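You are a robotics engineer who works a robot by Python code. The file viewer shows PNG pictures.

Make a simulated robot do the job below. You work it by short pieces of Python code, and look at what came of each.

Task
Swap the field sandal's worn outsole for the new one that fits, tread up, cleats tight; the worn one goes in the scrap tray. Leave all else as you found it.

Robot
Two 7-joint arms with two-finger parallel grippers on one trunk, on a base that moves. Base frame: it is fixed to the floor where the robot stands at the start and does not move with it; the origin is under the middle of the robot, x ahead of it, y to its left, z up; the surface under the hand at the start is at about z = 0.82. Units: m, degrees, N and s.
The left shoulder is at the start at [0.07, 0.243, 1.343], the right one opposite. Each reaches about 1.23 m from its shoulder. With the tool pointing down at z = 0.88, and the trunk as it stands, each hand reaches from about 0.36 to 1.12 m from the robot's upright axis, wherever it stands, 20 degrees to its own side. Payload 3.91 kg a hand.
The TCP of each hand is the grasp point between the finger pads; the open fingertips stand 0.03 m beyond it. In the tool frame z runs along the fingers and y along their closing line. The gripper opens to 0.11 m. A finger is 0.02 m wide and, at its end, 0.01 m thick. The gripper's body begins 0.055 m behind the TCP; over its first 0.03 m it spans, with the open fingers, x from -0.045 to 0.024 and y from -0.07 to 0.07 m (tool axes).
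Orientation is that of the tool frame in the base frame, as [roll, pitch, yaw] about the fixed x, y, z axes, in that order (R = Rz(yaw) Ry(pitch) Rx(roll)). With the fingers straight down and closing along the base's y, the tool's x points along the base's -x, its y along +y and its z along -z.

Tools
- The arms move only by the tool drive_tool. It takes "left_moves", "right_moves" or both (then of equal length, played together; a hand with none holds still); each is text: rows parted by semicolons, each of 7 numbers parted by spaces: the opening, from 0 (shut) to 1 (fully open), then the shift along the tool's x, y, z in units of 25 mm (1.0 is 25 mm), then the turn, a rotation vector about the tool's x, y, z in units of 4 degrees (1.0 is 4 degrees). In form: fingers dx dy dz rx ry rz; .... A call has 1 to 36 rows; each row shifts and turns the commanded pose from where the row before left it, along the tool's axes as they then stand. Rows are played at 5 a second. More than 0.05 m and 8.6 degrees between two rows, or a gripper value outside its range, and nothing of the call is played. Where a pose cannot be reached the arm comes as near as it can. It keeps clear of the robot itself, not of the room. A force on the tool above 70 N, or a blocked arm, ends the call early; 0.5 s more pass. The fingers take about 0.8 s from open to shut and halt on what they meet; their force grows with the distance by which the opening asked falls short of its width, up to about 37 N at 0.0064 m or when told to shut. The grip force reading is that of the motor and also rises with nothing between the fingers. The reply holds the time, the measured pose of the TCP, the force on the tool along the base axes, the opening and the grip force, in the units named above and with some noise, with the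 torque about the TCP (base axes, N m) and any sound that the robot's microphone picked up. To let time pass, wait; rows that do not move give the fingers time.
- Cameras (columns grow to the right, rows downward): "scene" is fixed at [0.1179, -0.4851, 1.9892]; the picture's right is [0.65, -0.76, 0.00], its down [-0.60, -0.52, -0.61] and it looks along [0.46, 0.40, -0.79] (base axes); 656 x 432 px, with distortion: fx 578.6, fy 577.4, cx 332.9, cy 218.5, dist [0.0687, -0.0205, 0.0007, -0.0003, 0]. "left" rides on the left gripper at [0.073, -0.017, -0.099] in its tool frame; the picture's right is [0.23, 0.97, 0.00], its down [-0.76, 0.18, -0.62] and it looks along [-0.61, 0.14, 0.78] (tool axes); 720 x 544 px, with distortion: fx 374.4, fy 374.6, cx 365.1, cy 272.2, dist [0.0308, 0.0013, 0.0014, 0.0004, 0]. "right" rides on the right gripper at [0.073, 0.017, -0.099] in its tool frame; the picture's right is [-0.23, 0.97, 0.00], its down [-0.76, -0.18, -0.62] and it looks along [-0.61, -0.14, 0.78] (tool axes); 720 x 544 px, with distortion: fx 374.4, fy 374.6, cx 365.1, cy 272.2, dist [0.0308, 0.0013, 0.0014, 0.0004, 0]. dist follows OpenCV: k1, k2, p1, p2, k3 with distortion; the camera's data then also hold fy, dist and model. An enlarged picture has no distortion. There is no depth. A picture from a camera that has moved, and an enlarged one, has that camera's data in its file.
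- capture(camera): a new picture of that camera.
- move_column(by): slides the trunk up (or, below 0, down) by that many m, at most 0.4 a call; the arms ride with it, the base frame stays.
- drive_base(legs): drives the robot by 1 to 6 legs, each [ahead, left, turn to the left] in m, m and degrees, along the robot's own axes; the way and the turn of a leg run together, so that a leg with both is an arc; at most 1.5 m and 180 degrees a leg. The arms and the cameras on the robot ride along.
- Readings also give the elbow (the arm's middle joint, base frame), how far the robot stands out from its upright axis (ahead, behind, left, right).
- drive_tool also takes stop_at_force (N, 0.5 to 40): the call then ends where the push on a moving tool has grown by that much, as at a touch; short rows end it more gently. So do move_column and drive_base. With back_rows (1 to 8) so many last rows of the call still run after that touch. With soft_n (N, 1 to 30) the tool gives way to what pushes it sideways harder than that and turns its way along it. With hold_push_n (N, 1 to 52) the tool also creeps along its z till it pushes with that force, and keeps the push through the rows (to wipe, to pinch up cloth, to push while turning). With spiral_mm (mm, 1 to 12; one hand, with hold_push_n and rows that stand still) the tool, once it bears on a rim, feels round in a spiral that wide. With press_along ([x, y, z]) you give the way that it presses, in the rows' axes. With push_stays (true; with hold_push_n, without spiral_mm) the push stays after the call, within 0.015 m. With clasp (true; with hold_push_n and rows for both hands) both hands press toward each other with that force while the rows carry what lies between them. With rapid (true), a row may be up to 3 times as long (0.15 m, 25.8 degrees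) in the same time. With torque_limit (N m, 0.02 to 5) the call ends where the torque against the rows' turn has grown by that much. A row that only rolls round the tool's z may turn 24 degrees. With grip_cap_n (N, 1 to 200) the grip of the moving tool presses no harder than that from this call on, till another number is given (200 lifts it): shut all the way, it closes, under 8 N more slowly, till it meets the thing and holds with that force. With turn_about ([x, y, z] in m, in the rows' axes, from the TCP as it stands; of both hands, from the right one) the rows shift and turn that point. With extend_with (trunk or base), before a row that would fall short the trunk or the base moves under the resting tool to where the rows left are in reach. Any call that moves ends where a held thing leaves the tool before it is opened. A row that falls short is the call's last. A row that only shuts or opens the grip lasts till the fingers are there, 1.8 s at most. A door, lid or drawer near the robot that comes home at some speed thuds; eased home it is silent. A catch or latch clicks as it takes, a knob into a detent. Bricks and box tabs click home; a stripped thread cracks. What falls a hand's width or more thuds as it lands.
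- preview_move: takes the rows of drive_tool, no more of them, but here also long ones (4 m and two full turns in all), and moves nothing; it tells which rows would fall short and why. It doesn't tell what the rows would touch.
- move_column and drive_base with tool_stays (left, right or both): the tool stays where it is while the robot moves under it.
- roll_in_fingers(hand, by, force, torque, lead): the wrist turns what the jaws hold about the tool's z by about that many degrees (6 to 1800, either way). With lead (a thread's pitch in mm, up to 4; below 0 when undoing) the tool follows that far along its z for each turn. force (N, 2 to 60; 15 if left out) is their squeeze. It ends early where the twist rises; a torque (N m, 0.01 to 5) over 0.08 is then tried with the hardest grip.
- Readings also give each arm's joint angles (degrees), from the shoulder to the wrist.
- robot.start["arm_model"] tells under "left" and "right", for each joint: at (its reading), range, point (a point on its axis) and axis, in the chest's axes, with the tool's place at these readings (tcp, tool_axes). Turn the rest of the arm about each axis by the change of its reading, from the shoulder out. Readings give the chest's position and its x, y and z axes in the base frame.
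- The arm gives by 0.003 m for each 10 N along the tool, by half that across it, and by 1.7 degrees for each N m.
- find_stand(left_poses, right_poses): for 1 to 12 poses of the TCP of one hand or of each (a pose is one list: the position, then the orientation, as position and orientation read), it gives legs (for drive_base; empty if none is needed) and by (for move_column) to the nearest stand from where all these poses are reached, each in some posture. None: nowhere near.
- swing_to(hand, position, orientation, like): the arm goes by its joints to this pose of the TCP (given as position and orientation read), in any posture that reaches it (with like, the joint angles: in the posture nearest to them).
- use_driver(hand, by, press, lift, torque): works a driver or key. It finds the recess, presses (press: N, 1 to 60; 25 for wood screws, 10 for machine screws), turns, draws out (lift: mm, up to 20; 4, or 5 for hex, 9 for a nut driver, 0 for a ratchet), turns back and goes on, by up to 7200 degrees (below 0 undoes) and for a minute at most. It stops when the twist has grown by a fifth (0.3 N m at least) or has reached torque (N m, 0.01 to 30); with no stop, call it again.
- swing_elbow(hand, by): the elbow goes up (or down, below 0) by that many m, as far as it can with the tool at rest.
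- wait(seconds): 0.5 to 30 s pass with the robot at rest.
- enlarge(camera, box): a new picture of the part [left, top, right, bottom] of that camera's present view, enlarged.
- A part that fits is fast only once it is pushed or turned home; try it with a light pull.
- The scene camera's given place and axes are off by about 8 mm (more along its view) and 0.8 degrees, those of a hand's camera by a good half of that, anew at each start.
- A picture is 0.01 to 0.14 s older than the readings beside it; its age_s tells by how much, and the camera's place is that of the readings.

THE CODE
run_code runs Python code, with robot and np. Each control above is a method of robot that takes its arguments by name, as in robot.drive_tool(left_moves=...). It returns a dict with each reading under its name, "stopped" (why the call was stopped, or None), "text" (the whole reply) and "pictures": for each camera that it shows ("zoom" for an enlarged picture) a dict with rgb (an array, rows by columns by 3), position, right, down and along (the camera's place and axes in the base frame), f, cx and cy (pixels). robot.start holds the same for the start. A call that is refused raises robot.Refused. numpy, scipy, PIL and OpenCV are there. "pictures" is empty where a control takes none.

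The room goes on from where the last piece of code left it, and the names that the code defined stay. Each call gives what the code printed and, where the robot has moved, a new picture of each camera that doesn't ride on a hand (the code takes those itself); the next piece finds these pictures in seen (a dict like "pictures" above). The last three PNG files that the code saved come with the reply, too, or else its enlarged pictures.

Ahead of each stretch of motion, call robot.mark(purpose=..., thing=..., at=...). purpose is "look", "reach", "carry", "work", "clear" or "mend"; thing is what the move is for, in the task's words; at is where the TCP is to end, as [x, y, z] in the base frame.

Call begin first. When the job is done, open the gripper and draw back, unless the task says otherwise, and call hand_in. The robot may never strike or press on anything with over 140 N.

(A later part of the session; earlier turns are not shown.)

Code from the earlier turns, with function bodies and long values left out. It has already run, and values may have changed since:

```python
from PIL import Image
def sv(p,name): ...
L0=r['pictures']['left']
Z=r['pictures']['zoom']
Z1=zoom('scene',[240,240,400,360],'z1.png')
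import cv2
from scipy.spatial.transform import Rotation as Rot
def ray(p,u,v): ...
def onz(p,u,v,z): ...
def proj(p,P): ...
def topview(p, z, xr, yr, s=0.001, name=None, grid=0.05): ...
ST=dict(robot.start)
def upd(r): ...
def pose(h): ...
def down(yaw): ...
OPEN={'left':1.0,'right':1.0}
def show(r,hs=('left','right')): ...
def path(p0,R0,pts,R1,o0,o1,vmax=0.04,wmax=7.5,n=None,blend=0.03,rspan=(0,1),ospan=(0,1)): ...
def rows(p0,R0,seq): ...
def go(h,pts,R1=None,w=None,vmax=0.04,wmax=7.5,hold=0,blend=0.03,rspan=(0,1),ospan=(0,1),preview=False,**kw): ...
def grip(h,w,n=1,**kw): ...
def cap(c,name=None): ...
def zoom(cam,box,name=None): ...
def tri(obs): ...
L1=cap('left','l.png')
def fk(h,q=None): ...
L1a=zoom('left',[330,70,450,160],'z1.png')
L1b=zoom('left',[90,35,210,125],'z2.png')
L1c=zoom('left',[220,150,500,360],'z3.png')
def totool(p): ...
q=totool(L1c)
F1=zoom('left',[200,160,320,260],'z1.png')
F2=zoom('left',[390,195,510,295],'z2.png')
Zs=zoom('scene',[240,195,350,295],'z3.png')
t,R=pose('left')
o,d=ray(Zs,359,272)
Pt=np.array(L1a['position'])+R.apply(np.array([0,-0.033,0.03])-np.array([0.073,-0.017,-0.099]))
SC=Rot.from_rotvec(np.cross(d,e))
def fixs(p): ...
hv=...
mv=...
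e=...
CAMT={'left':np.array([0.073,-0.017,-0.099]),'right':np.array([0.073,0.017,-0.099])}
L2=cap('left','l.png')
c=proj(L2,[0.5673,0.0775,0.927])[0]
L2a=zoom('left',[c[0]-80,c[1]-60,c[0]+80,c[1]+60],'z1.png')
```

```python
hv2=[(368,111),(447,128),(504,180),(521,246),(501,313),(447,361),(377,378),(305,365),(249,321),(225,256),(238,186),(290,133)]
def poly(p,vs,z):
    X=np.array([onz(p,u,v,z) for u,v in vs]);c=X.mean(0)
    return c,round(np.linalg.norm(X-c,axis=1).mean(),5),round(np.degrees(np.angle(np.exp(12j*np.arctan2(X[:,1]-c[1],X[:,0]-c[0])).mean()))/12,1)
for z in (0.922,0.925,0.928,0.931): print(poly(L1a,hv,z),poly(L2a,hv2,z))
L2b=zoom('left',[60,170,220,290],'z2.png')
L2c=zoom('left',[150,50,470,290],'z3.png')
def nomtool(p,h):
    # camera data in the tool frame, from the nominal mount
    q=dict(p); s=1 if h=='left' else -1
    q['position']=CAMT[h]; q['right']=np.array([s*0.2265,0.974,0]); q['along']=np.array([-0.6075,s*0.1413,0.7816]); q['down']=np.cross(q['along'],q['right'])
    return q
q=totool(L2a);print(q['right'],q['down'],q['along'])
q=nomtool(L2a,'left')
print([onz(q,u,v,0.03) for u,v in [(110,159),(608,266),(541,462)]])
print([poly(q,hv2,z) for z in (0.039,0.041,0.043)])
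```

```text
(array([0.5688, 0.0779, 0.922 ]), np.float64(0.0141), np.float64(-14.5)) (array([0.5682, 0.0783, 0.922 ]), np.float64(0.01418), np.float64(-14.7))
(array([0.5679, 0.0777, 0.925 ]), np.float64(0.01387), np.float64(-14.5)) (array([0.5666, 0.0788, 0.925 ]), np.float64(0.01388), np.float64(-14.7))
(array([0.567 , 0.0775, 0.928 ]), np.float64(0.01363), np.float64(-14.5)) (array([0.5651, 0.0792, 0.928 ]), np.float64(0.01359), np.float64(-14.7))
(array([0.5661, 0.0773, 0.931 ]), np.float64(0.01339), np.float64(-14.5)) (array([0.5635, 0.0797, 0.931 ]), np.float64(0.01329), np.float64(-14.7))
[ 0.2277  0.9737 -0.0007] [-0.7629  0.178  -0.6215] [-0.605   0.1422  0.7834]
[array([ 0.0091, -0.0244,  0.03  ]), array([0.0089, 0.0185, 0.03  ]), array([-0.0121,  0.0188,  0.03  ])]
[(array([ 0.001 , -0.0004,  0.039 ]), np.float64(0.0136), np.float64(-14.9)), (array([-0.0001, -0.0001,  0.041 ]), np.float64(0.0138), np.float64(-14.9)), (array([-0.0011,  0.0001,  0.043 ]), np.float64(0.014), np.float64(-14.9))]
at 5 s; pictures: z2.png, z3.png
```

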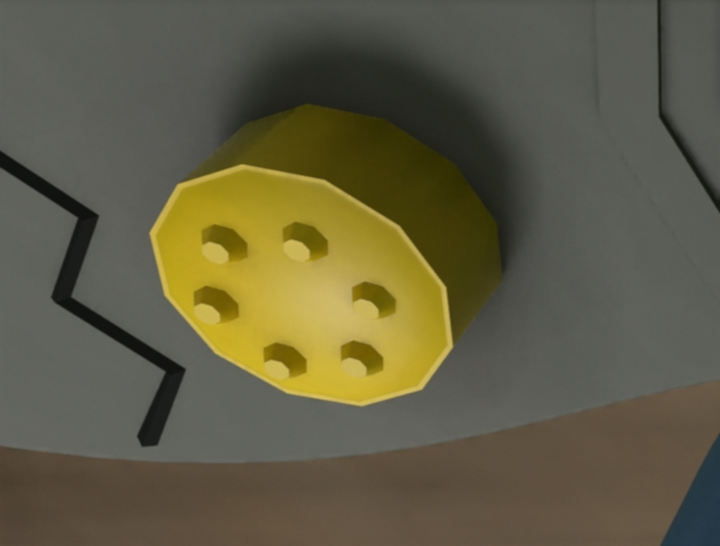

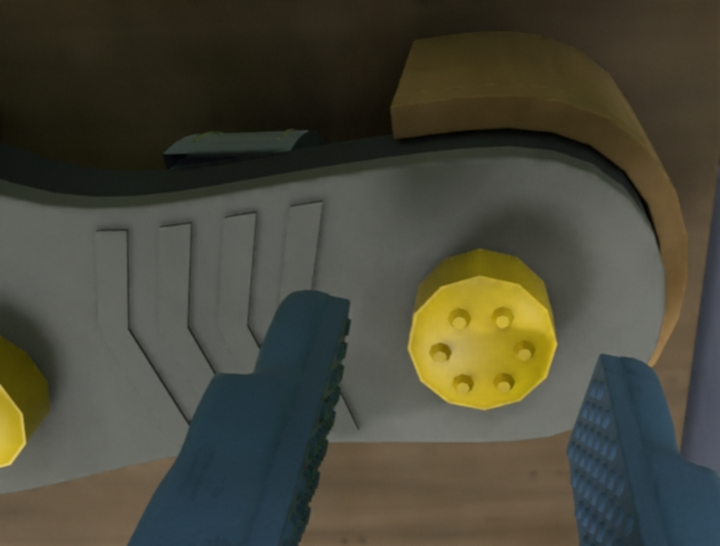

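```python
from scipy.optimize import least_squares
def camR(p): return np.array([p['right'],p['down'],p['along']],float).T
def fixc(p,c,n=None):
    q=dict(p);M=camR(p)
    q['position']=np.array(p['position'])+M@c[:3]
    M=M@Rot.from_rotvec(c[3:6]).as_matrix()
    if n is not None:
        piv=np.array(p['position'])+np.array(p['along'])*0.124; Rn=Rot.from_rotvec(n[3:6])
        q['position']=piv+Rn.apply(q['position']-piv)+n[:3]; M=Rn.as_matrix()@M
    q['right'],q['down'],q['along']=M.T
    return q
def centre(p,vs,z): 
    return proj(p,poly(p,vs,z)[0])[0]
mv2=[(242,165),(324,179),(402,226),(447,287),(453,346),(424,390),(362,405),(287,393),(214,353),(164,295),(150,234),(177,184)]
FING={'left':[(L1c,0.056,[(163,75,1,-1),(560,160,1,1),(519,265,-1,1)]),(F1,0.056,[(490,99,1,-1)]),(F2,0.056,[(293,87,1,1),(204,312,-1,1)]),(L2a,0.0398,[(110,159,1,-1),(608,266,1,1),(541,455,-1,1)])]}
# polygons: view id, picture, vertices, cleat id
POLY=[(0,L1a,hv,0),(0,L1b,mv,1),(1,L2a,hv2,0),(1,L2b,mv2,1)]
def ba(POLY,h='left',P0=None):
    nv=max(p[0] for p in POLY)+1; npt=len(P0)
    def f(x):
        c=x[:6];g=x[6];rad=x[7];N=x[8:8+6*nv].reshape(-1,6);P=x[8+6*nv:].reshape(-1,3)
        res=[c[:3]/0.003,c[3:]/np.radians(0.35),[(g-0.001)/0.0007],(N[:,:3]/0.0004).ravel(),(N[:,3:]/np.radians(0.12)).ravel()]
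        for p,w,obs in FING[h]:
            q=fixc(nomtool(p,h),c)
            for u,v,sx,sy in obs: res.append((onz(q,u,v,0.03)-[sx*0.01,sy*(w/2+g),0.03])[:2]/0.0004)
        for vi,p,vs,k in POLY:
            q=fixc(p,c,N[vi]); X=np.array([onz(q,u,v,P[k,2]) for u,v in vs]);m=X.mean(0)
            res.append((m-P[k])[:2]/0.0001)
            if len(vs)>1: res.append([(np.linalg.norm(X-m,axis=1).mean()-rad)/0.00005])
        return np.concatenate(res)
    x0=np.r_[np.zeros(6),0.001,0.014,np.zeros(6*nv),np.ravel(P0)]
    s=least_squares(f,x0,x_scale=0.001,diff_step=None,jac='3-point');x=s.x
    sd=np.sqrt(np.diag(np.linalg.pinv(s.jac.T@s.jac)))
    print('cost',s.cost,'c',x[:3],np.degrees(x[3:6]),'g',x[6],'rad',x[7]);print(x[8+6*nv:].reshape(-1,3),sd[8+6*nv:])
    return x[:6],x[8+6*nv:].reshape(-1,3),x[8:8+6*nv].reshape(-1,6)
CL,PC,N=ba(POLY,P0=[[0.568,0.078,0.925],[0.553,-0.026,0.925]]);print(N)
q=fixc(nomtool(L2a,'left'),CL);print([poly(q,hv2,z) for z in (0.039,0.041,0.043,0.045)])
```

```text
cost 2.5697630947820125 c [ 0.0027 -0.0002  0.0018] [0.1763 0.119  0.0628] g 0.0013436178649605503 rad 0.014041325157564162
[[ 0.5689  0.0811  0.9211]
 [ 0.554  -0.0245  0.9202]] [0.001  0.0004 0.0022 0.001  0.0014 0.0022]
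[[ 0.      0.0002  0.0002 -0.0004  0.      0.0007]
 [-0.     -0.0002 -0.0002  0.0006  0.0002 -0.0008]]
[(array([0.0021, 0.0025, 0.039 ]), np.float64(0.01341), np.float64(-14.9)), (array([0.0011, 0.0028, 0.041 ]), np.float64(0.01361), np.float64(-14.9)), (array([0.   , 0.003, 0.043]), np.float64(0.0138), np.float64(-14.9)), (array([-0.001 ,  0.0032,  0.045 ]), np.float64(0.014), np.float64(-14.9))]
at 5 s; pictures: none, as the robot has not moved
```

```python
def rel(h,d,w=None,n=1,rv=(0,0,0),hold=0,**kw):
    # d in tool axes (m)
    o0=OPEN[h];o1=o0 if w is None else w/0.11
    rs=['%.4f %.4f %.4f %.4f %.4f %.4f %.4f'%(o0+(o1-o0)*(i+1)/n,*(np.array(d)/0.025/n),*(np.array(rv)/4/n)) for i in range(n)]+['%.4f 0 0 0 0 0 0'%o1]*hold
    r=upd(robot.drive_tool(**{h+'_moves':'; '.join(rs)},**kw));OPEN[h]=o1;show(r,(h,));return r
def tcp_from(p,h):
    q=nomtool(p,h);R=Rot.from_matrix(camR(p)@camR(q).T)
    return np.array(p['position'])-R.apply(CAMT[h]),R
robot.mark(purpose='reach',thing='heel cleat',at=[0.569,0.081,0.943])
r=rel('left',[-0.001,0.0031,0.024],n=4,stop_at_force=6)
L3a=zoom('left',[285,180,445,300],'z1.png')
t,R=tcp_from(L3a,'left');print(t,R.as_euler('xyz',degrees=True))
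def drawcleat(p,q,c,name,rad=0.014,a0=15,hh=0.0128):
    im=p['rgb'].astype(np.uint8).copy()
    a=np.radians(a0+30*np.arange(12))
    for dz,col in ((0,(255,0,0)),(hh,(0,255,255))):
        for u,v in proj(q,np.array(c)+np.stack([rad*np.cos(a),rad*np.sin(a),0*a+dz],1)): cv2.drawMarker(im,(int(round(u)),int(round(v))),col,cv2.MARKER_CROSS,7,1)
    Image.fromarray(im).save(name)
drawcleat(L3a,fixc(nomtool(L3a,'left'),CL),[0,0,0.021],'z1.png')
```

```text
t 5.8 stopped: None
left [0.5694, 0.0811, 0.9454] [179.7, 0.1, 150.4] F [-0.2, -1.1, -0.4] M [0.0, 0.01, 0.02] w 0.0398 g 0.0 q [56.1, 40.4, -77.0, 124.4, 62.8, -95.9, 50.1]
left joints allow a turn about the tool's z of [230.0, -130.0]
[0.5689 0.0814 0.9446] [179.8798   0.0421 150.5964]
at 6 s; pictures: scene, z1.png
```

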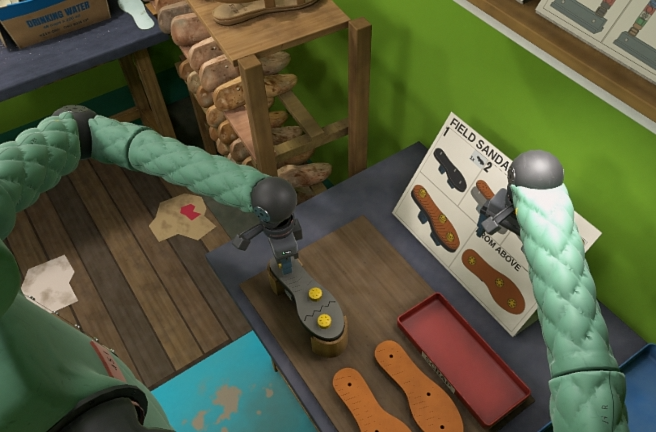

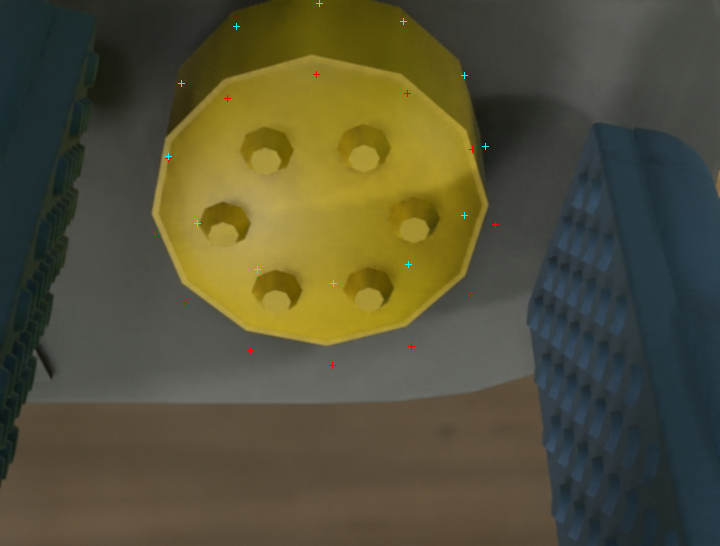

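```python
hv3=[(311,55),(402,73),(467,129),(488,205),(466,276),(406,326),(327,346),(246,330),(181,283),(152,213),(166,138),(223,78)]
POLY.append((2,L3a,hv3,0))
CL,PC,N=ba(POLY,P0=PC);print(N)
q=fixc(nomtool(L3a,'left'),CL)
for z in (0.019,0.021,0.022,0.023,0.025): print(poly(q,hv3,z))
```

```text
cost 2.9821451534408707 c [0.0027 0.     0.0017] [0.2685 0.1173 0.0574] g 0.001367731220490003 rad 0.014071081842829802
[[ 0.5688  0.0811  0.921 ]
 [ 0.5539 -0.0247  0.9199]] [0.0009 0.0003 0.0017 0.0009 0.0011 0.0018]
[[-0.      0.0002  0.0002 -0.0003  0.0001  0.0007]
 [-0.0002 -0.0002 -0.0002  0.0006  0.0003 -0.0008]
 [ 0.0002 -0.      0.      0.     -0.     -0.    ]]
(array([ 0.0029, -0.001 ,  0.019 ]), np.float64(0.01355), np.float64(-14.8))
(array([ 0.0017, -0.0008,  0.021 ]), np.float64(0.01378), np.float64(-14.8))
(array([ 0.0011, -0.0006,  0.022 ]), np.float64(0.0139), np.float64(-14.8))
(array([ 0.0005, -0.0005,  0.023 ]), np.float64(0.01401), np.float64(-14.8))
(array([-0.0007, -0.0003,  0.025 ]), np.float64(0.01424), np.float64(-14.8))
at 6 s; pictures: none, as the robot has not moved
```

```python
r=upd(robot.drive_tool(left_moves='0.3 0 -0.016 0.09 0 0 0; 0 0 0 0 0 0 0; 0 0 0 0 0 0 0',grip_cap_n=25));OPEN['left']=0;show(r,('left',))
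L4a=zoom('left',[285,170,445,290],'z1.png')
robot.mark(purpose='work',thing='heel cleat',at=[0.569,0.081,0.948])
r=upd(robot.roll_in_fingers(hand='left',by=-360,force=30,torque=1.0,lead=-1.5));print(r['text'])
L5a=zoom('left',[285,170,445,290],'z2.png')
L5=cap('left','l.png')
```

```text
t 7.0 stopped: None
left [0.5698, 0.0812, 0.9433] [179.8, 0.1, 150.4] F [-1.2, 1.6, 0.8] M [-0.11, 0.0, -0.09] w 0.0264 g 22.0 q [56.0, 40.3, -77.1, 124.1, 62.6, -95.7, 49.9]
left_mean force [-1.14, -0.1, 0.78]
right_mean force [-0.31, 0.18, -0.3]
left joints allow a turn about the tool's z of [230.0, -130.0]
time_s: 25.5
left_position: [0.57, 0.0815, 0.9472]
left_orientation: [179.7, 0.5, 151.9]
left_force: [0.5, 0.6, 0.7]
left_mean force: [-0.19, -0.57, -1.69]
left_moment: [0.03, 0.01, 0.0]
left_gripper_width: 0.0414
left_grasp_force: 0.0
left_joint angles: [49.7, 39.0, -69.8, 124.4, 59.5, -100.5, 48.8]
left_elbow: [0.4149, 0.5576, 1.0668]
right_position: [0.8376, -0.2923, 1.0508]
right_orientation: [-179.9, -0.1, -180.0]
right_force: [-0.1, -0.3, 0.3]
right_mean force: [-0.12, -0.07, 0.17]
right_moment: [-0.02, -0.01, -0.02]
right_gripper_width: 0.1101
right_grasp_force: 0.0
right_joint angles: [63.4, 45.1, -61.9, 94.1, -108.3, 99.2, -137.2]
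right_elbow: [0.4387, -0.6035, 1.1755]
trunk travel left (down, up): [-0.788, 0.152]
robot x, y, heading: [0.0007, -0.0012, -0.0]
stands out: [0.898, 0.27, 0.644, 0.701]
chest position: [0.0129, -0.0019, 1.3422]
chest axes: [[1.0, 0.0004, -0.0093], [-0.0004, 1.0, 0.0009], [0.0093, -0.0009, 1.0]]
fingers rolled: -360.0
strokes: 4
at 26 s; pictures: scene, z1.png, z2.png, l.png
```

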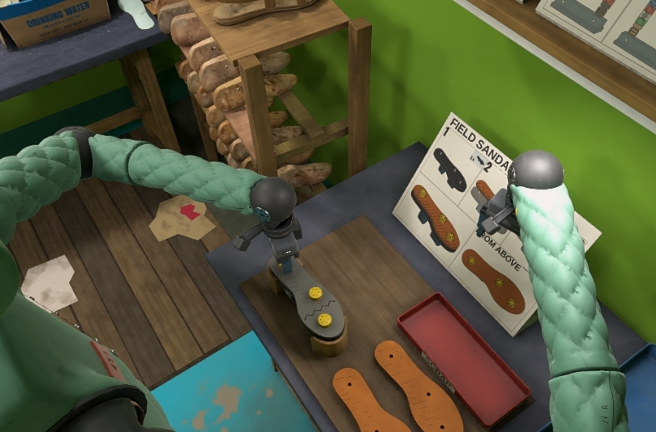

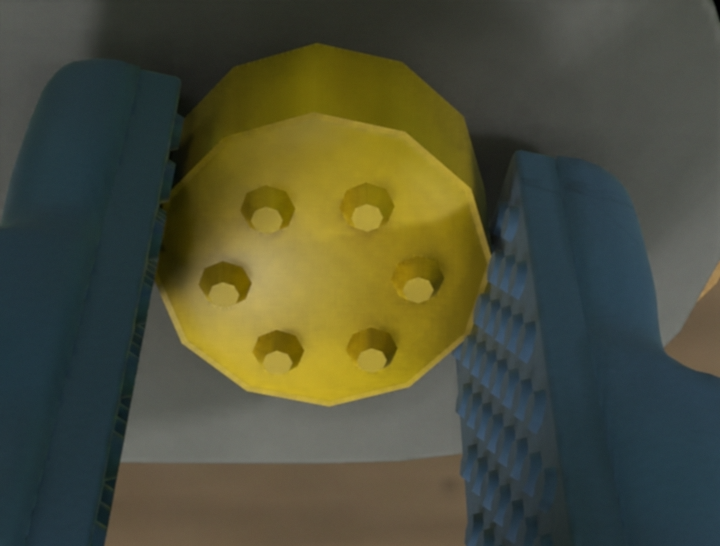

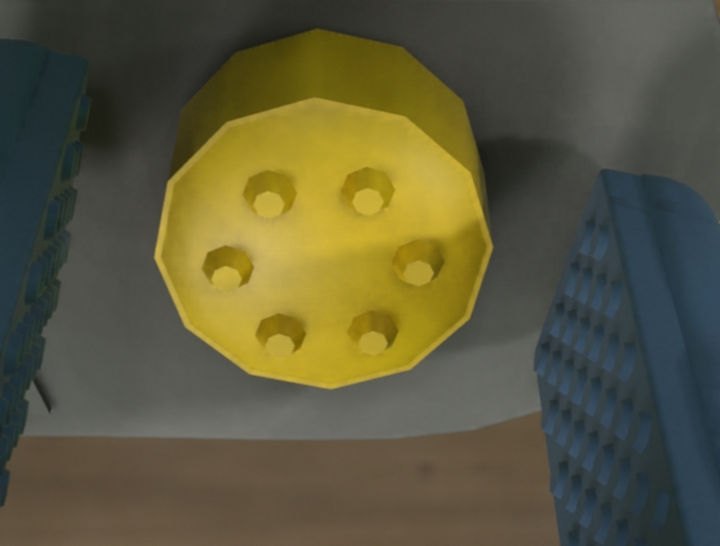

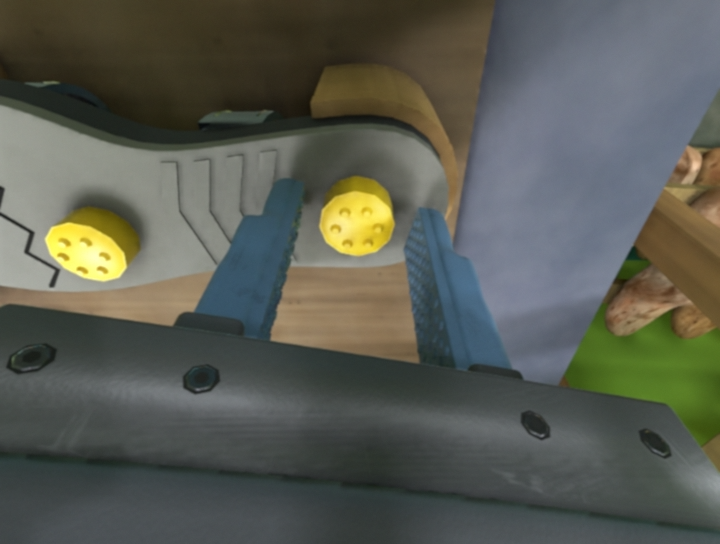

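```python
hv5=[(316,98),(406,115),(472,172),(493,247),(470,319),(410,370),(331,389),(249,374),(185,327),(155,257),(168,182),(226,121)]
def cleat3(q,vs,zs,rad=0.01405):
    rs=[]
    for z in zs:
        X=np.array([onz(q,u,v,z) for u,v in vs]);rs.append(np.linalg.norm(X-X.mean(0),axis=1).mean())
    z=zs[0]+(rad-rs[0])/(rs[1]-rs[0])*(zs[1]-zs[0])
    return poly(q,vs,z)
for p,vs in ((L3a,hv3),(L5a,hv5)):
    print(cleat3(fixc(p,CL),vs,(0.92,0.93)),cleat3(fixc(nomtool(p,'left'),CL),vs,(0.02,0.03)),tcp_from(p,'left')[0])
print(tcp_from(L4a,'left')[0])
Z1b=zoom('scene',[240,240,400,360],'z1.png')
Image.fromarray(np.hstack([Z1['rgb'][:,100:480],Z1b['rgb'][:,100:480]]).astype(np.uint8)).resize((1520,874),Image.BICUBIC).save('z1.png')
L5c=zoom('left',[150,50,470,290],'z3.png')
```

```text
(array([0.5684, 0.0812, 0.9213]), np.float64(0.01405), np.float64(-14.6)) (array([ 0.0003, -0.0005,  0.0233]), np.float64(0.01405), np.float64(-14.8)) [0.5689 0.0814 0.9446]
(array([0.5682, 0.0827, 0.923 ]), np.float64(0.01405), np.float64(-13.0)) (array([ 0.0008, -0.0003,  0.0229]), np.float64(0.01405), np.float64(-15.0)) [0.569  0.0825 0.9457]
[0.5696 0.0809 0.9423]
at 26 s; pictures: z1.png, z3.png
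```

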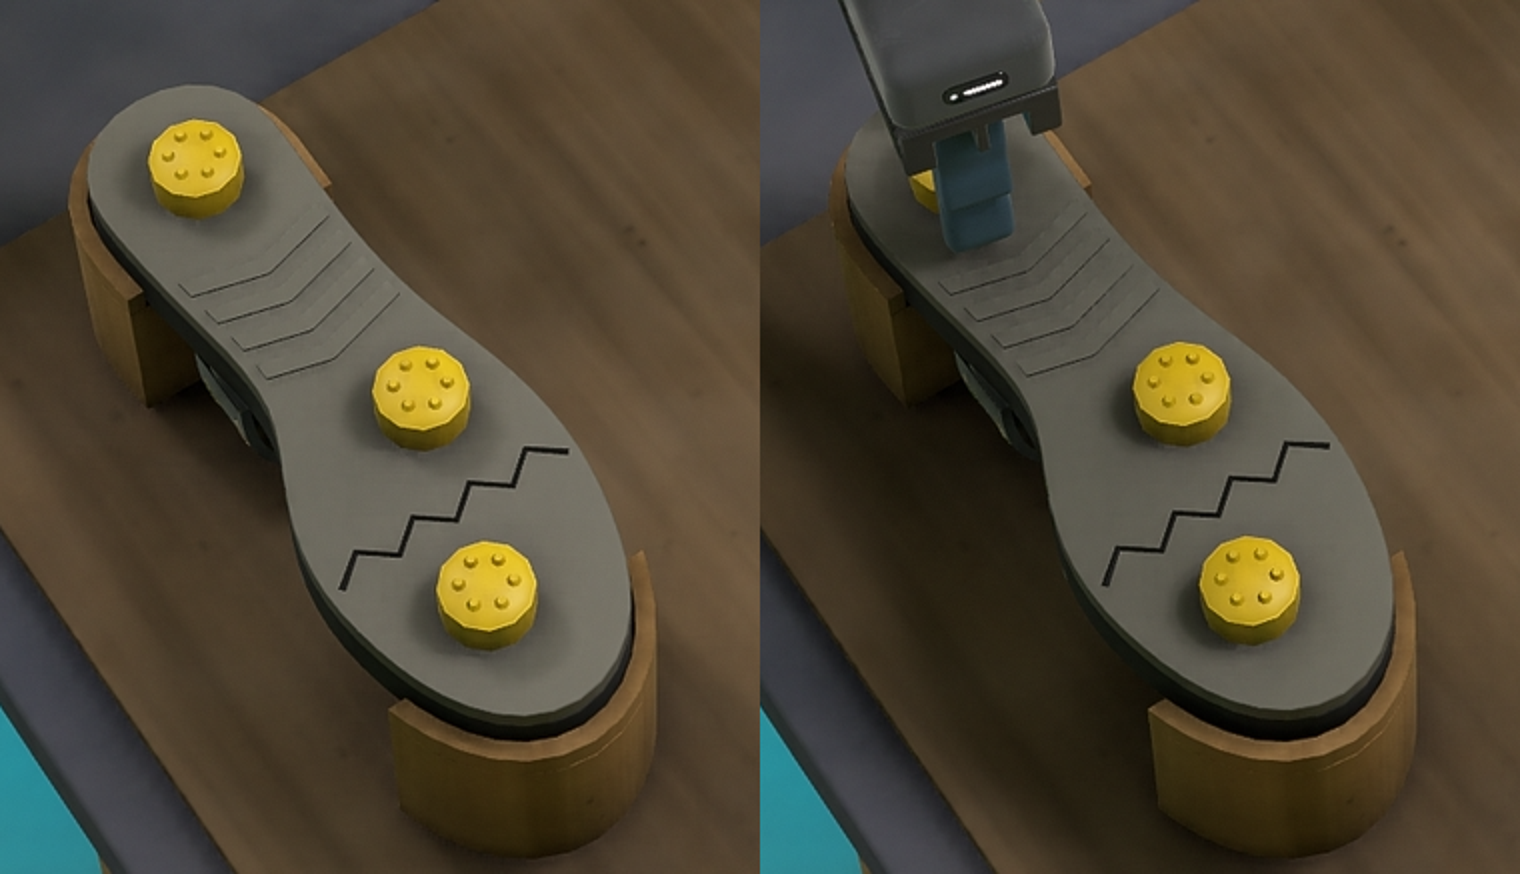

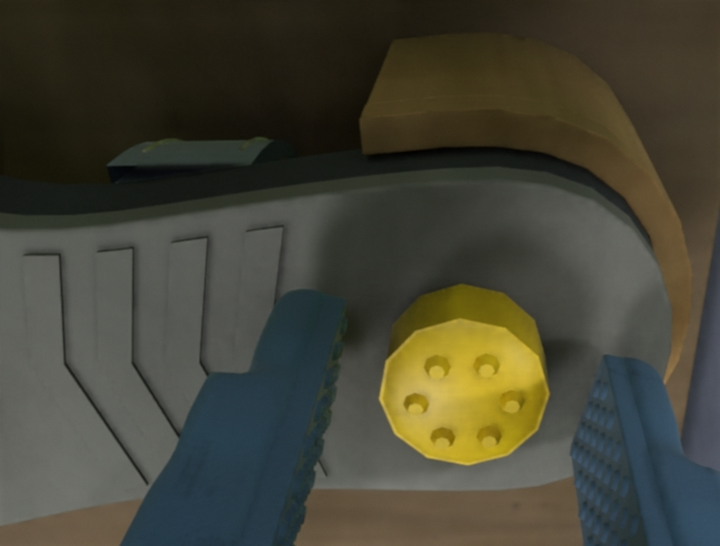

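```python
robot.mark(purpose='work',thing='heel cleat',at=[0.569,0.082,0.952])
r=upd(robot.drive_tool(left_moves='0.3 0.024 -0.012 0.08 0 0 0; 0 0 0 0 0 0 0'));OPEN['left']=0;show(r,('left',))
r=upd(robot.roll_in_fingers(hand='left',by=-1440,force=20,torque=1.0,lead=-1.5));show(r,('left',))
L6a=zoom('left',[285,170,445,290],'z2.png')
L6=cap('left','l.png');print(tcp_from(L6a,'left')[0])
Z1b=zoom('scene',[240,240,400,360],'z1.png')
```

```text
t 26.7 stopped: None
left [0.5692, 0.0814, 0.9431] [179.6, 0.3, 152.0] F [1.2, 1.8, 1.3] M [-0.03, -0.03, 0.0] w 0.0265 g 21.5 q [49.6, 38.9, -69.9, 124.4, 59.5, -100.6, 48.9]
left joints allow a turn about the tool's z of [230.0, -130.0]
t 69.8 stopped: it has come off its thread and is still held
left [0.5704, 0.0809, 0.953] [-180.0, 0.2, -96.4] F [-0.1, -0.2, -0.7] M [0.0, 0.0, -0.02] w 0.0265 g 18.4 q [38.9, 34.3, -56.6, 124.3, 54.2, -110.2, 154.5]
fingers rolled -830.0
strokes 6
[0.5715 0.0812 0.954 ]
at 70 s; pictures: scene, z2.png, l.png, z1.png
```

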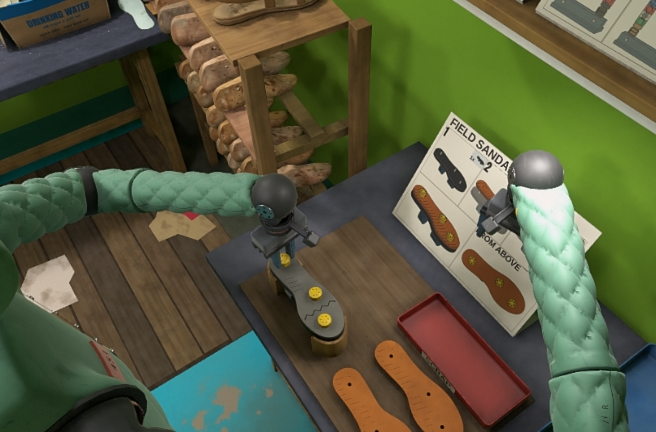

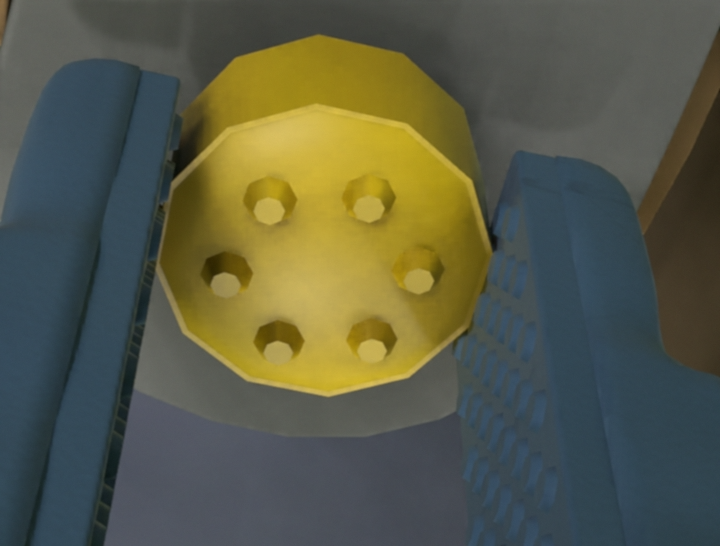

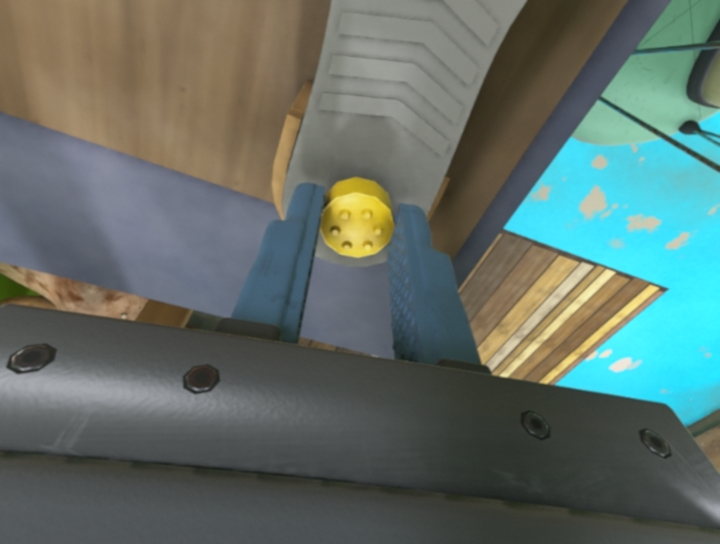

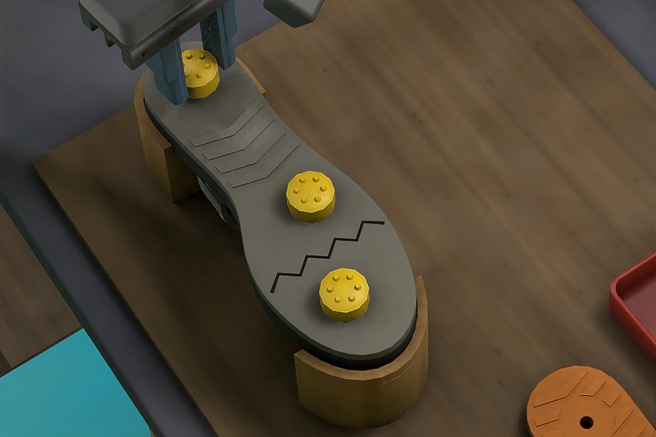

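```python
print(ST['left_elbow'])
print(tri([(fixs(Z),136,202),(fixc(L0,CL),163,28)]))
# board's left edge, seen in two hand pictures
for z in (0.82,0.825,0.83,0.835):
    print(z,[onz(fixc(L1,CL),u,v,z) for u,v in [(521,0),(374,352)]],[onz(fixc(L6,CL),u,v,z) for u,v in [(0,113),(272,203)]],onz(fixs(Z1),33,162,z),onz(fixs(Z),136,202,z))
hv6=[(316,104),(408,123),(474,181),(493,256),(470,327),(410,377),(328,396),(247,380),(183,332),(158,262),(171,187),(226,127)]
print(cleat3(fixc(nomtool(L6a,'left'),CL),hv6,(0.02,0.03)))
go('left',[[0.571,0.081,0.985],[0.715,0.0,0.975],[0.715,0.0,0.88]],down(180),rspan=(0.08,0.9),preview=True)
```

```text
[0.3778, 0.5198, 0.9946]
(array([0.8435, 0.0759, 0.8248]), [0.0036, 0.0036])
0.82 [array([0.5281, 0.1622, 0.82  ]), array([0.8482, 0.0792, 0.82  ])] [array([0.7779, 0.0984, 0.82  ]), array([0.6261, 0.1374, 0.82  ])] [0.4978 0.1702 0.82  ] [0.8503 0.0774 0.82  ]
0.825 [array([0.5279, 0.1605, 0.825 ]), array([0.8422, 0.079 , 0.825 ])] [array([0.7736, 0.0964, 0.825 ]), array([0.625 , 0.1345, 0.825 ])] [0.4962 0.1674 0.825 ] [0.8472 0.075  0.825 ]
0.83 [array([0.5277, 0.1589, 0.83  ]), array([0.8363, 0.0788, 0.83  ])] [array([0.7692, 0.0944, 0.83  ]), array([0.624 , 0.1317, 0.83  ])] [0.4945 0.1646 0.83  ] [0.844  0.0726 0.83  ]
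0.835 [array([0.5275, 0.1572, 0.835 ]), array([0.8303, 0.0786, 0.835 ])] [array([0.7649, 0.0924, 0.835 ]), array([0.6229, 0.1289, 0.835 ])] [0.4929 0.1618 0.835 ] [0.8409 0.0702 0.835 ]
(array([ 0.0004, -0.0001,  0.0225]), np.float64(0.01405), np.float64(-14.3))
19 every row is in reach
at 70 s; pictures: scene
```

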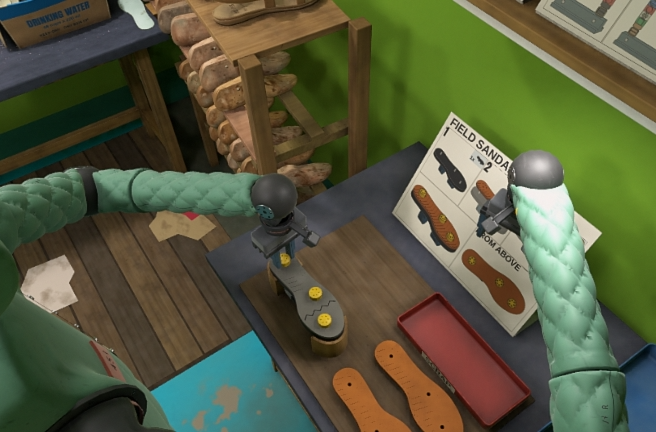

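```python
def sync(h):
    p=robot.capture(camera=h)['pictures'][h]; t,R=tcp_from(p,h); t0,R0=pose(h)
    ST[h+'_position']=list((t+t0)/2); ST[h+'_orientation']=list((R0*Rot.from_rotvec((R0.inv()*R).as_rotvec()/2)).as_euler('xyz',degrees=True))
    return pose(h)
t,R=sync('left')
robot.mark(purpose='carry',thing='heel cleat',at=[0.715,0.0,0.859])
r=go('left',[[t[0],t[1],0.987],[0.715,0.0,0.975],[0.715,0.0,0.872]],down(180),rspan=(0.08,0.9),blend=0.02)
r=go('left',[0.715,0.0,0.852],down(180),vmax=0.002,stop_at_force=3)
L7=cap('left','l.png')
```

```text
t 74.0 stopped: None
left [0.7146, -0.001, 0.8718] [180.0, 0.0, 180.0] F [0.7, 0.5, -0.5] M [0.01, -0.01, 0.02] w 0.0265 g 21.8 q [59.4, 27.2, -80.6, 99.1, 62.0, -88.8, 69.8]
left joints allow a turn about the tool's z of [250.0, -130.0]
t 76.0 stopped: stopped in row 7 (left hand): the force on the tool changed by as much as was asked; the commanded pose now lies on the row's line, as far along as the tool got
left [0.7157, -0.0005, 0.8654] [180.0, 0.0, 180.0] F [0.8, 0.2, 0.6] M [0.01, 0.02, -0.01] w 0.0265 g 21.7 q [58.9, 27.2, -80.7, 98.7, 61.5, -88.4, 69.6]
left joints allow a turn about the tool's z of [250.0, -130.0]
stopped in row 7 (left hand) the force on the tool changed by as much as was asked; the commanded pose now lies on the row's line, as far along as the tool got
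at 76 s; pictures: scene, l.png
```

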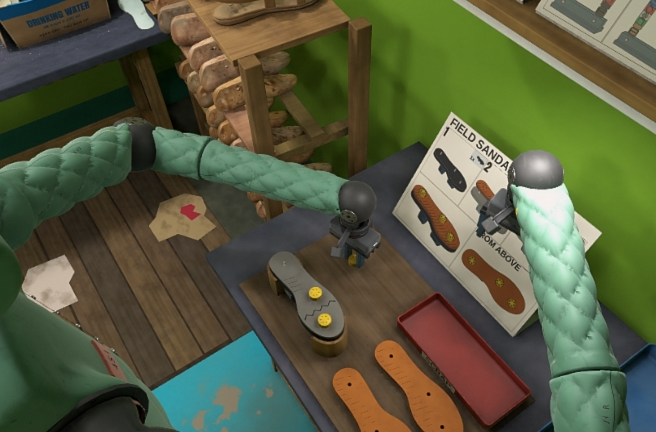

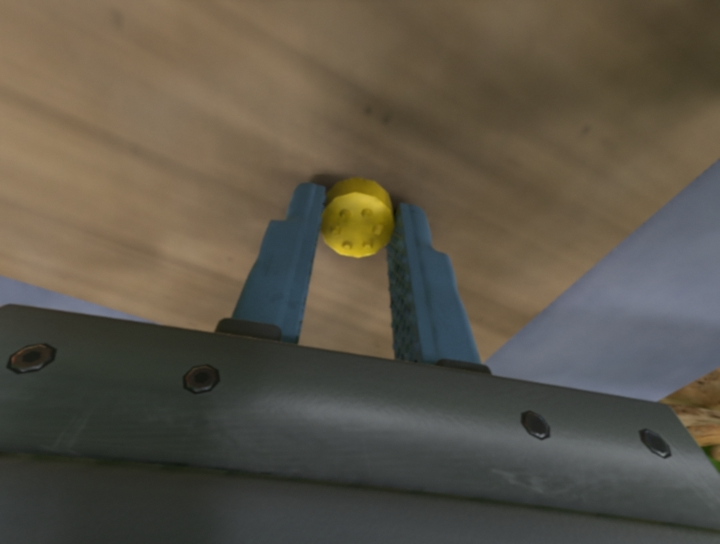

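```python
print(tcp_from(L7,'left')[0])
for z in (0.82,0.825,0.83,0.835):
    a,b=[onz(fixc(L1,CL),u,v,z) for u,v in [(521,0),(374,352)]];n=np.array([-(b-a)[1],(b-a)[0],0]);n/=np.linalg.norm(n)
    print(z,[round((onz(fixc(L7,CL),u,v,z)-a)@n,4) for u,v in [(719,163),(490,362)]],[round((onz(fixc(L6,CL),u,v,z)-a)@n,4) for u,v in [(0,113),(272,203)]])
L7a=zoom('left',[285,160,445,280],'z2.png')
Z1b=zoom('scene',[255,245,365,320],'z1.png')
for u,v in [(311,190),(345,288)]: print(onz(fixs(Z1),u,v,0.921))
print([onz(fixs(Z1),u,v,0.921) for u,v in [(198,78),(311,192),(343,291)]],PC)
```

```text
[0.7151 0.0002 0.8638]
0.82 [np.float64(0.0058), np.float64(0.0075)] [np.float64(0.0009), np.float64(0.0005)]
0.825 [np.float64(0.0022), np.float64(0.0039)] [np.float64(-0.0004), np.float64(-0.0008)]
0.83 [np.float64(-0.0013), np.float64(0.0003)] [np.float64(-0.0017), np.float64(-0.0021)]
0.835 [np.float64(-0.0048), np.float64(-0.0033)] [np.float64(-0.003), np.float64(-0.0034)]
[ 0.5582 -0.0237  0.921 ]
[ 0.5236 -0.0813  0.921 ]
[array([0.5713, 0.0812, 0.921 ]), array([ 0.5572, -0.0246,  0.921 ]), array([ 0.5214, -0.0817,  0.921 ])] [[ 0.5688  0.0811  0.921 ]
 [ 0.5539 -0.0247  0.9199]]
at 76 s; pictures: z2.png, z1.png
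```

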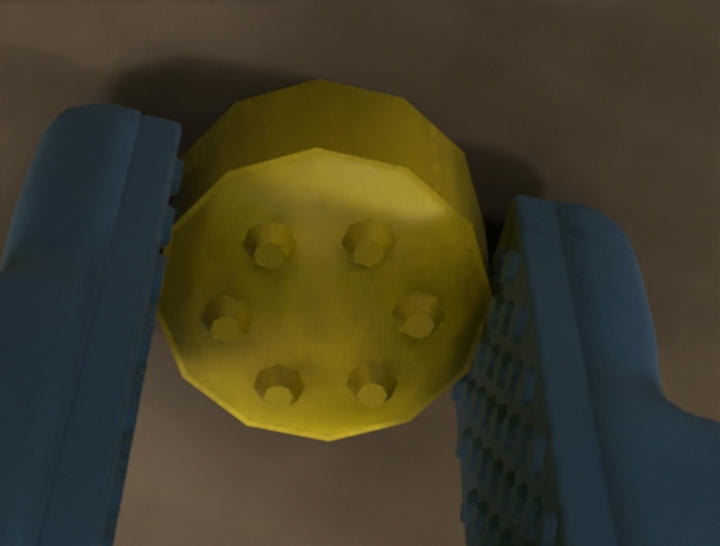

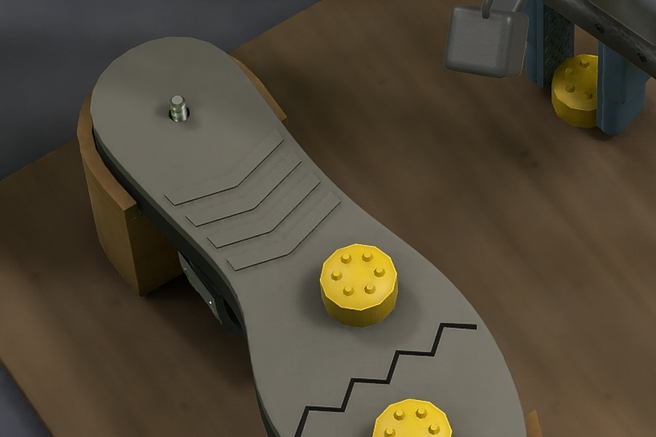

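```python
SOFF=np.array([-0.003,0,0])
m=onz(fixs(Z1b),358,277,0.921)+SOFF;print(m)
t,R=sync('left');PARK1=t.copy();print(PARK1)
robot.mark(purpose='clear',thing='heel cleat',at=[0.715,0.0,0.9])
r=grip('left',0.04)
robot.mark(purpose='reach',thing='middle cleat',at=[m[0],m[1],0.942])
r=go('left',[[0.712,0.0,0.985],[m[0],m[1],0.985],[m[0],m[1],0.96]],down(151),rspan=(0.1,0.95),blend=0.05)
L8=cap('left','l.png')
L8a=zoom('left',[285,150,445,270],'z1.png')
```

```text
[ 0.5539 -0.0241  0.921 ]
[ 0.7154 -0.0001  0.8646]
t 76.5 stopped: None
left [0.717, -0.0005, 0.8636] [179.9, 0.0, 180.0] F [-0.7, 0.1, 0.0] M [-0.01, -0.03, 0.01] w 0.0401 g 0.1 q [58.9, 27.1, -80.7, 98.5, 61.5, -88.4, 69.5]
left_mean force [0.19, 0.19, 0.15]
right_mean force [0.27, -0.17, -0.12]
left joints allow a turn about the tool's z of [250.0, -130.0]
t 78.9 stopped: None
left [0.5528, -0.0238, 0.9603] [-179.9, 0.0, 150.9] F [0.5, 0.4, 0.4] M [0.04, 0.01, 0.0] w 0.0401 g 0.1 q [61.9, 29.4, -83.3, 121.9, 64.7, -96.0, 60.5]
left joints allow a turn about the tool's z of [240.0, -120.0]
at 79 s; pictures: scene, l.png, z1.png
```

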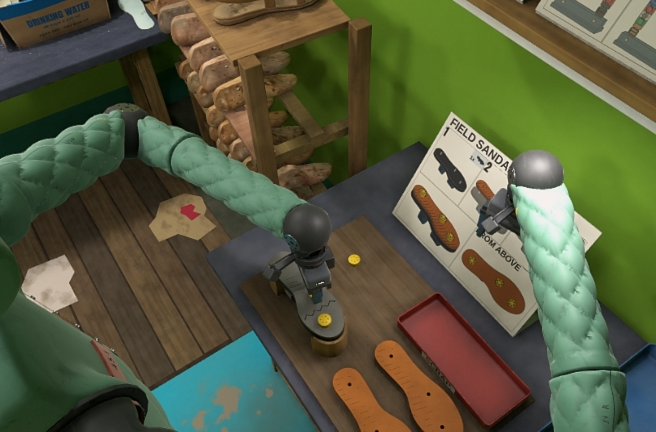

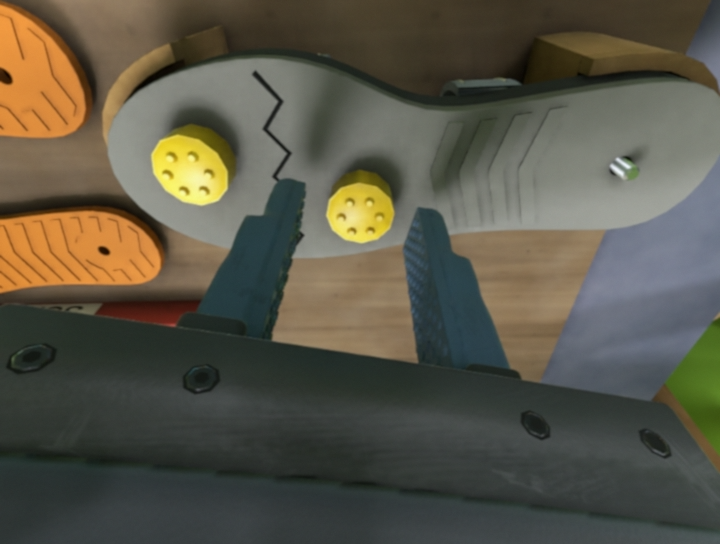

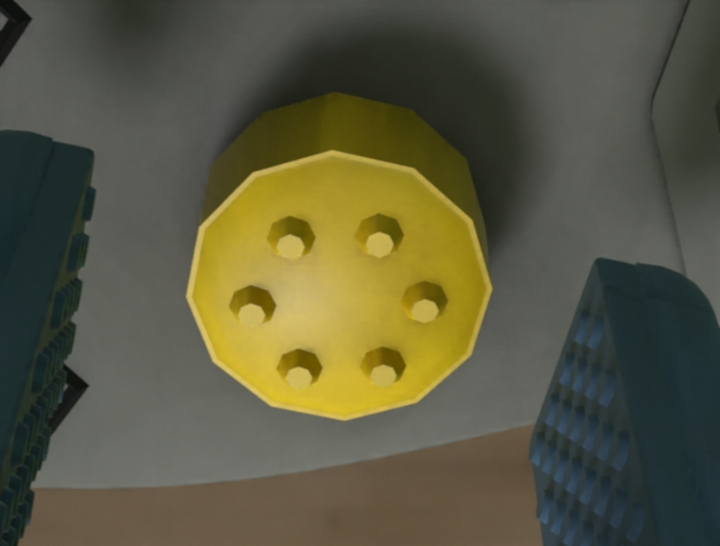

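```python
mv8=[(333,151),(415,167),(473,218),(492,289),(472,355),(417,404),(345,421),(270,406),(213,362),(187,296),(199,227),(252,172)]
print(cleat3(fixc(nomtool(L8a,'left'),CL),mv8,(0.03,0.04)),cleat3(fixc(L8a,CL),mv8,(0.92,0.93)),tcp_from(L8a,'left')[0])
L8b=zoom('left',[130,115,260,215],'z1.png')
L8c=zoom('left',[565,125,685,215],'z2.png')
L8d=zoom('left',[380,60,540,180],'z3.png')
```

```text
(array([-0.0028,  0.0018,  0.0381]), np.float64(0.01405), np.float64(-14.8)) (array([ 0.5545, -0.0225,  0.9216]), np.float64(0.01405), np.float64(-14.2)) [ 0.5513 -0.0226  0.9597]
at 79 s; pictures: z1.png, z2.png, z3.png
```

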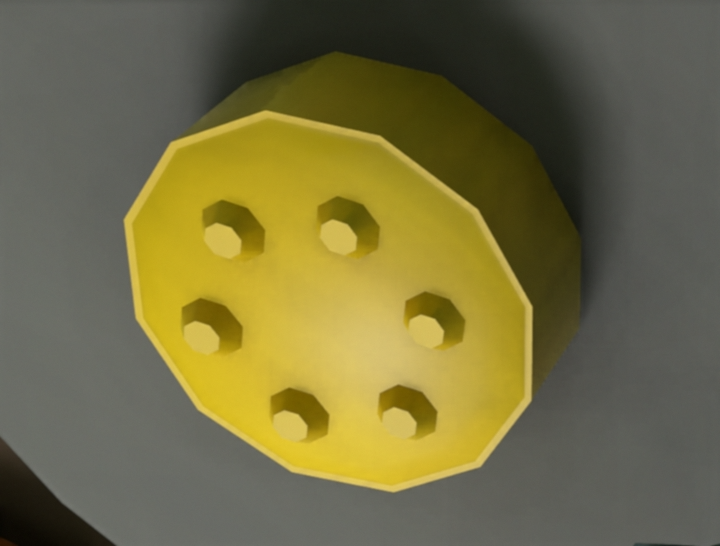

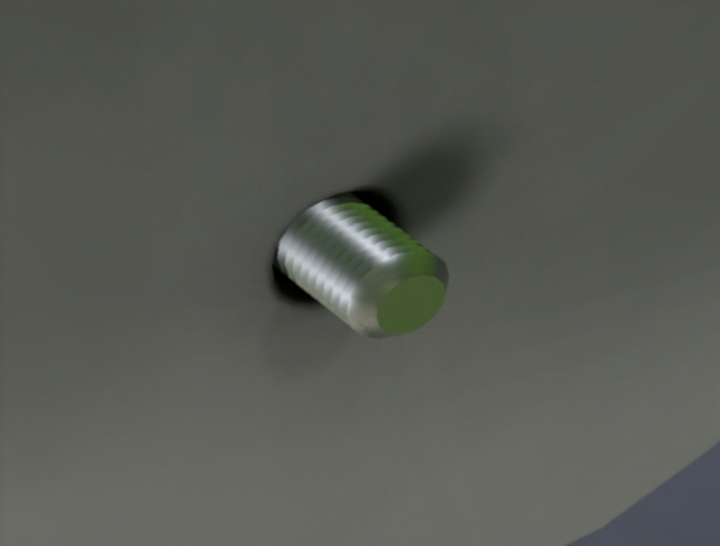

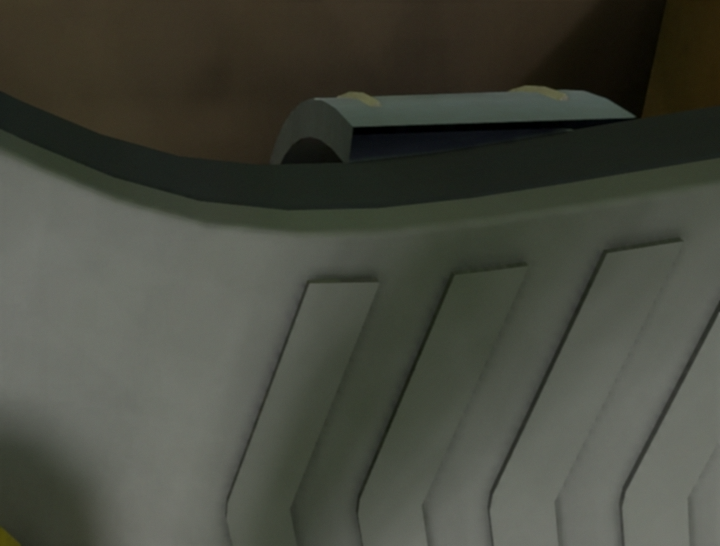

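```python
tv8=[(265,111),(381,135),(479,209),(532,306),(532,403),(481,467),(393,492),(293,472),(197,408),(136,319),(124,221),(170,142)]
print('toe',cleat3(fixc(L8b,CL),tv8,(0.92,0.93)))
for z in (0.909,0.915,0.917,0.919): print(z,onz(fixc(L8c,CL),411,305,z),onz(fixc(L8c,CL),335,246,z))
# automatic fit of the cleat's top outline
from scipy.ndimage import map_coordinates, gaussian_filter
from scipy.optimize import minimize
def fitcleat(p,h,C,guess,name=None,rad=0.01405,hh=0.0128):
    q=fixc(nomtool(p,h),C); im=p['rgb'].astype(float)
    yel=(np.minimum(im[...,0],im[...,1])-im[...,2])/(im[...,:2].mean(2)+15)
    mask=(gaussian_filter(yel,0.8)>0.36).astype(np.uint8)
    n,lab=cv2.connectedComponents(mask); u,v=proj(q,np.array(guess)+[0.008,0,0])[0]
    ids,cnt=np.unique(lab[max(0,int(v)-40):int(v)+40,max(0,int(u)-40):int(u)+40],return_counts=True); cnt[ids==0]=0
    mm=(lab==ids[np.argmax(cnt)]).astype(np.uint8)
    hull=cv2.convexHull(np.argwhere(mm)[:,::-1].astype(np.float32))[:,0]
    th=np.radians(np.arange(0,360,5));Dv=np.stack([np.cos(th),np.sin(th)]);sup=(hull@Dv).max(0)+0.5
    def pts(x):
        a=np.radians(x[3]*1000+30*np.arange(12));r=np.stack([rad*np.cos(a),rad*np.sin(a),0*a],1)+x[:3]
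        return proj(q,np.vstack([r,r+[0,0,hh]]))
    best=None
    for a0 in (5,15,25):
        s=least_squares(lambda x:(pts(x)@Dv).max(0)-sup,np.r_[guess,a0/1000],loss='soft_l1',x_scale=0.001)
        if best is None or s.cost<best.cost: best=s
    x=best.x
    if name:
        o=p['rgb'].astype(np.uint8).copy()
        for u,v in pts(x): cv2.drawMarker(o,(int(round(u)),int(round(v))),(255,0,0),cv2.MARKER_CROSS,7,1)
        Image.fromarray(o).save(name)
    return x[:3],round((x[3]*1000)%30-15,1),round(best.cost,1)
print(fitcleat(L8a,'left',CL,[0,0,0.038]),fitcleat(L5a,'left',CL,[0,0,0.022]),fitcleat(L6a,'left',CL,[0,0,0.022]))
L8e=zoom('left',[285,150,445,270]);c,a,_=fitcleat(L8e,'left',CL,[0,0,0.038]);print(c,a,tcp_from(L8e,'left')[0])
r=rel('left',[-0.0028,0.0018,0.0171],n=3,w=0.036)
L9a=zoom('left',[285,160,445,280]);print(fitcleat(L9a,'left',CL,[0,0,0.021],'z1.png'))
```

```text
toe (array([ 0.5198, -0.0799,  0.9207]), np.float64(0.01405), np.float64(-14.2))
0.909 [0.5749 0.0886 0.909 ] [0.5689 0.0831 0.909 ]
0.915 [0.5711 0.0851 0.915 ] [0.5653 0.0798 0.915 ]
0.917 [0.5698 0.0839 0.917 ] [0.5642 0.0786 0.917 ]
0.919 [0.5685 0.0827 0.919 ] [0.563  0.0775 0.919 ]
(array([-0.0035,  0.002 ,  0.0394]), np.float64(0.4), np.float64(23.8)) (array([ 0.0007, -0.0003,  0.0231]), np.float64(0.1), np.float64(7.0)) (array([ 0.0002, -0.0001,  0.0228]), np.float64(1.0), np.float64(55.8))
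[-0.0035  0.002   0.0394] 0.4 [ 0.5513 -0.0226  0.9597]
t 79.9 stopped: None
left [0.5551, -0.0218, 0.9424] [-179.9, -0.1, 150.9] F [-0.3, -0.5, -0.4] M [0.01, -0.01, 0.0] w 0.0373 g 0.1 q [61.0, 29.6, -83.9, 120.8, 63.5, -95.0, 59.5]
left joints allow a turn about the tool's z of [240.0, -120.0]
(array([-0.0013, -0.001 ,  0.0234]), np.float64(0.5), np.float64(39.5))
at 80 s; pictures: scene, z1.png
```

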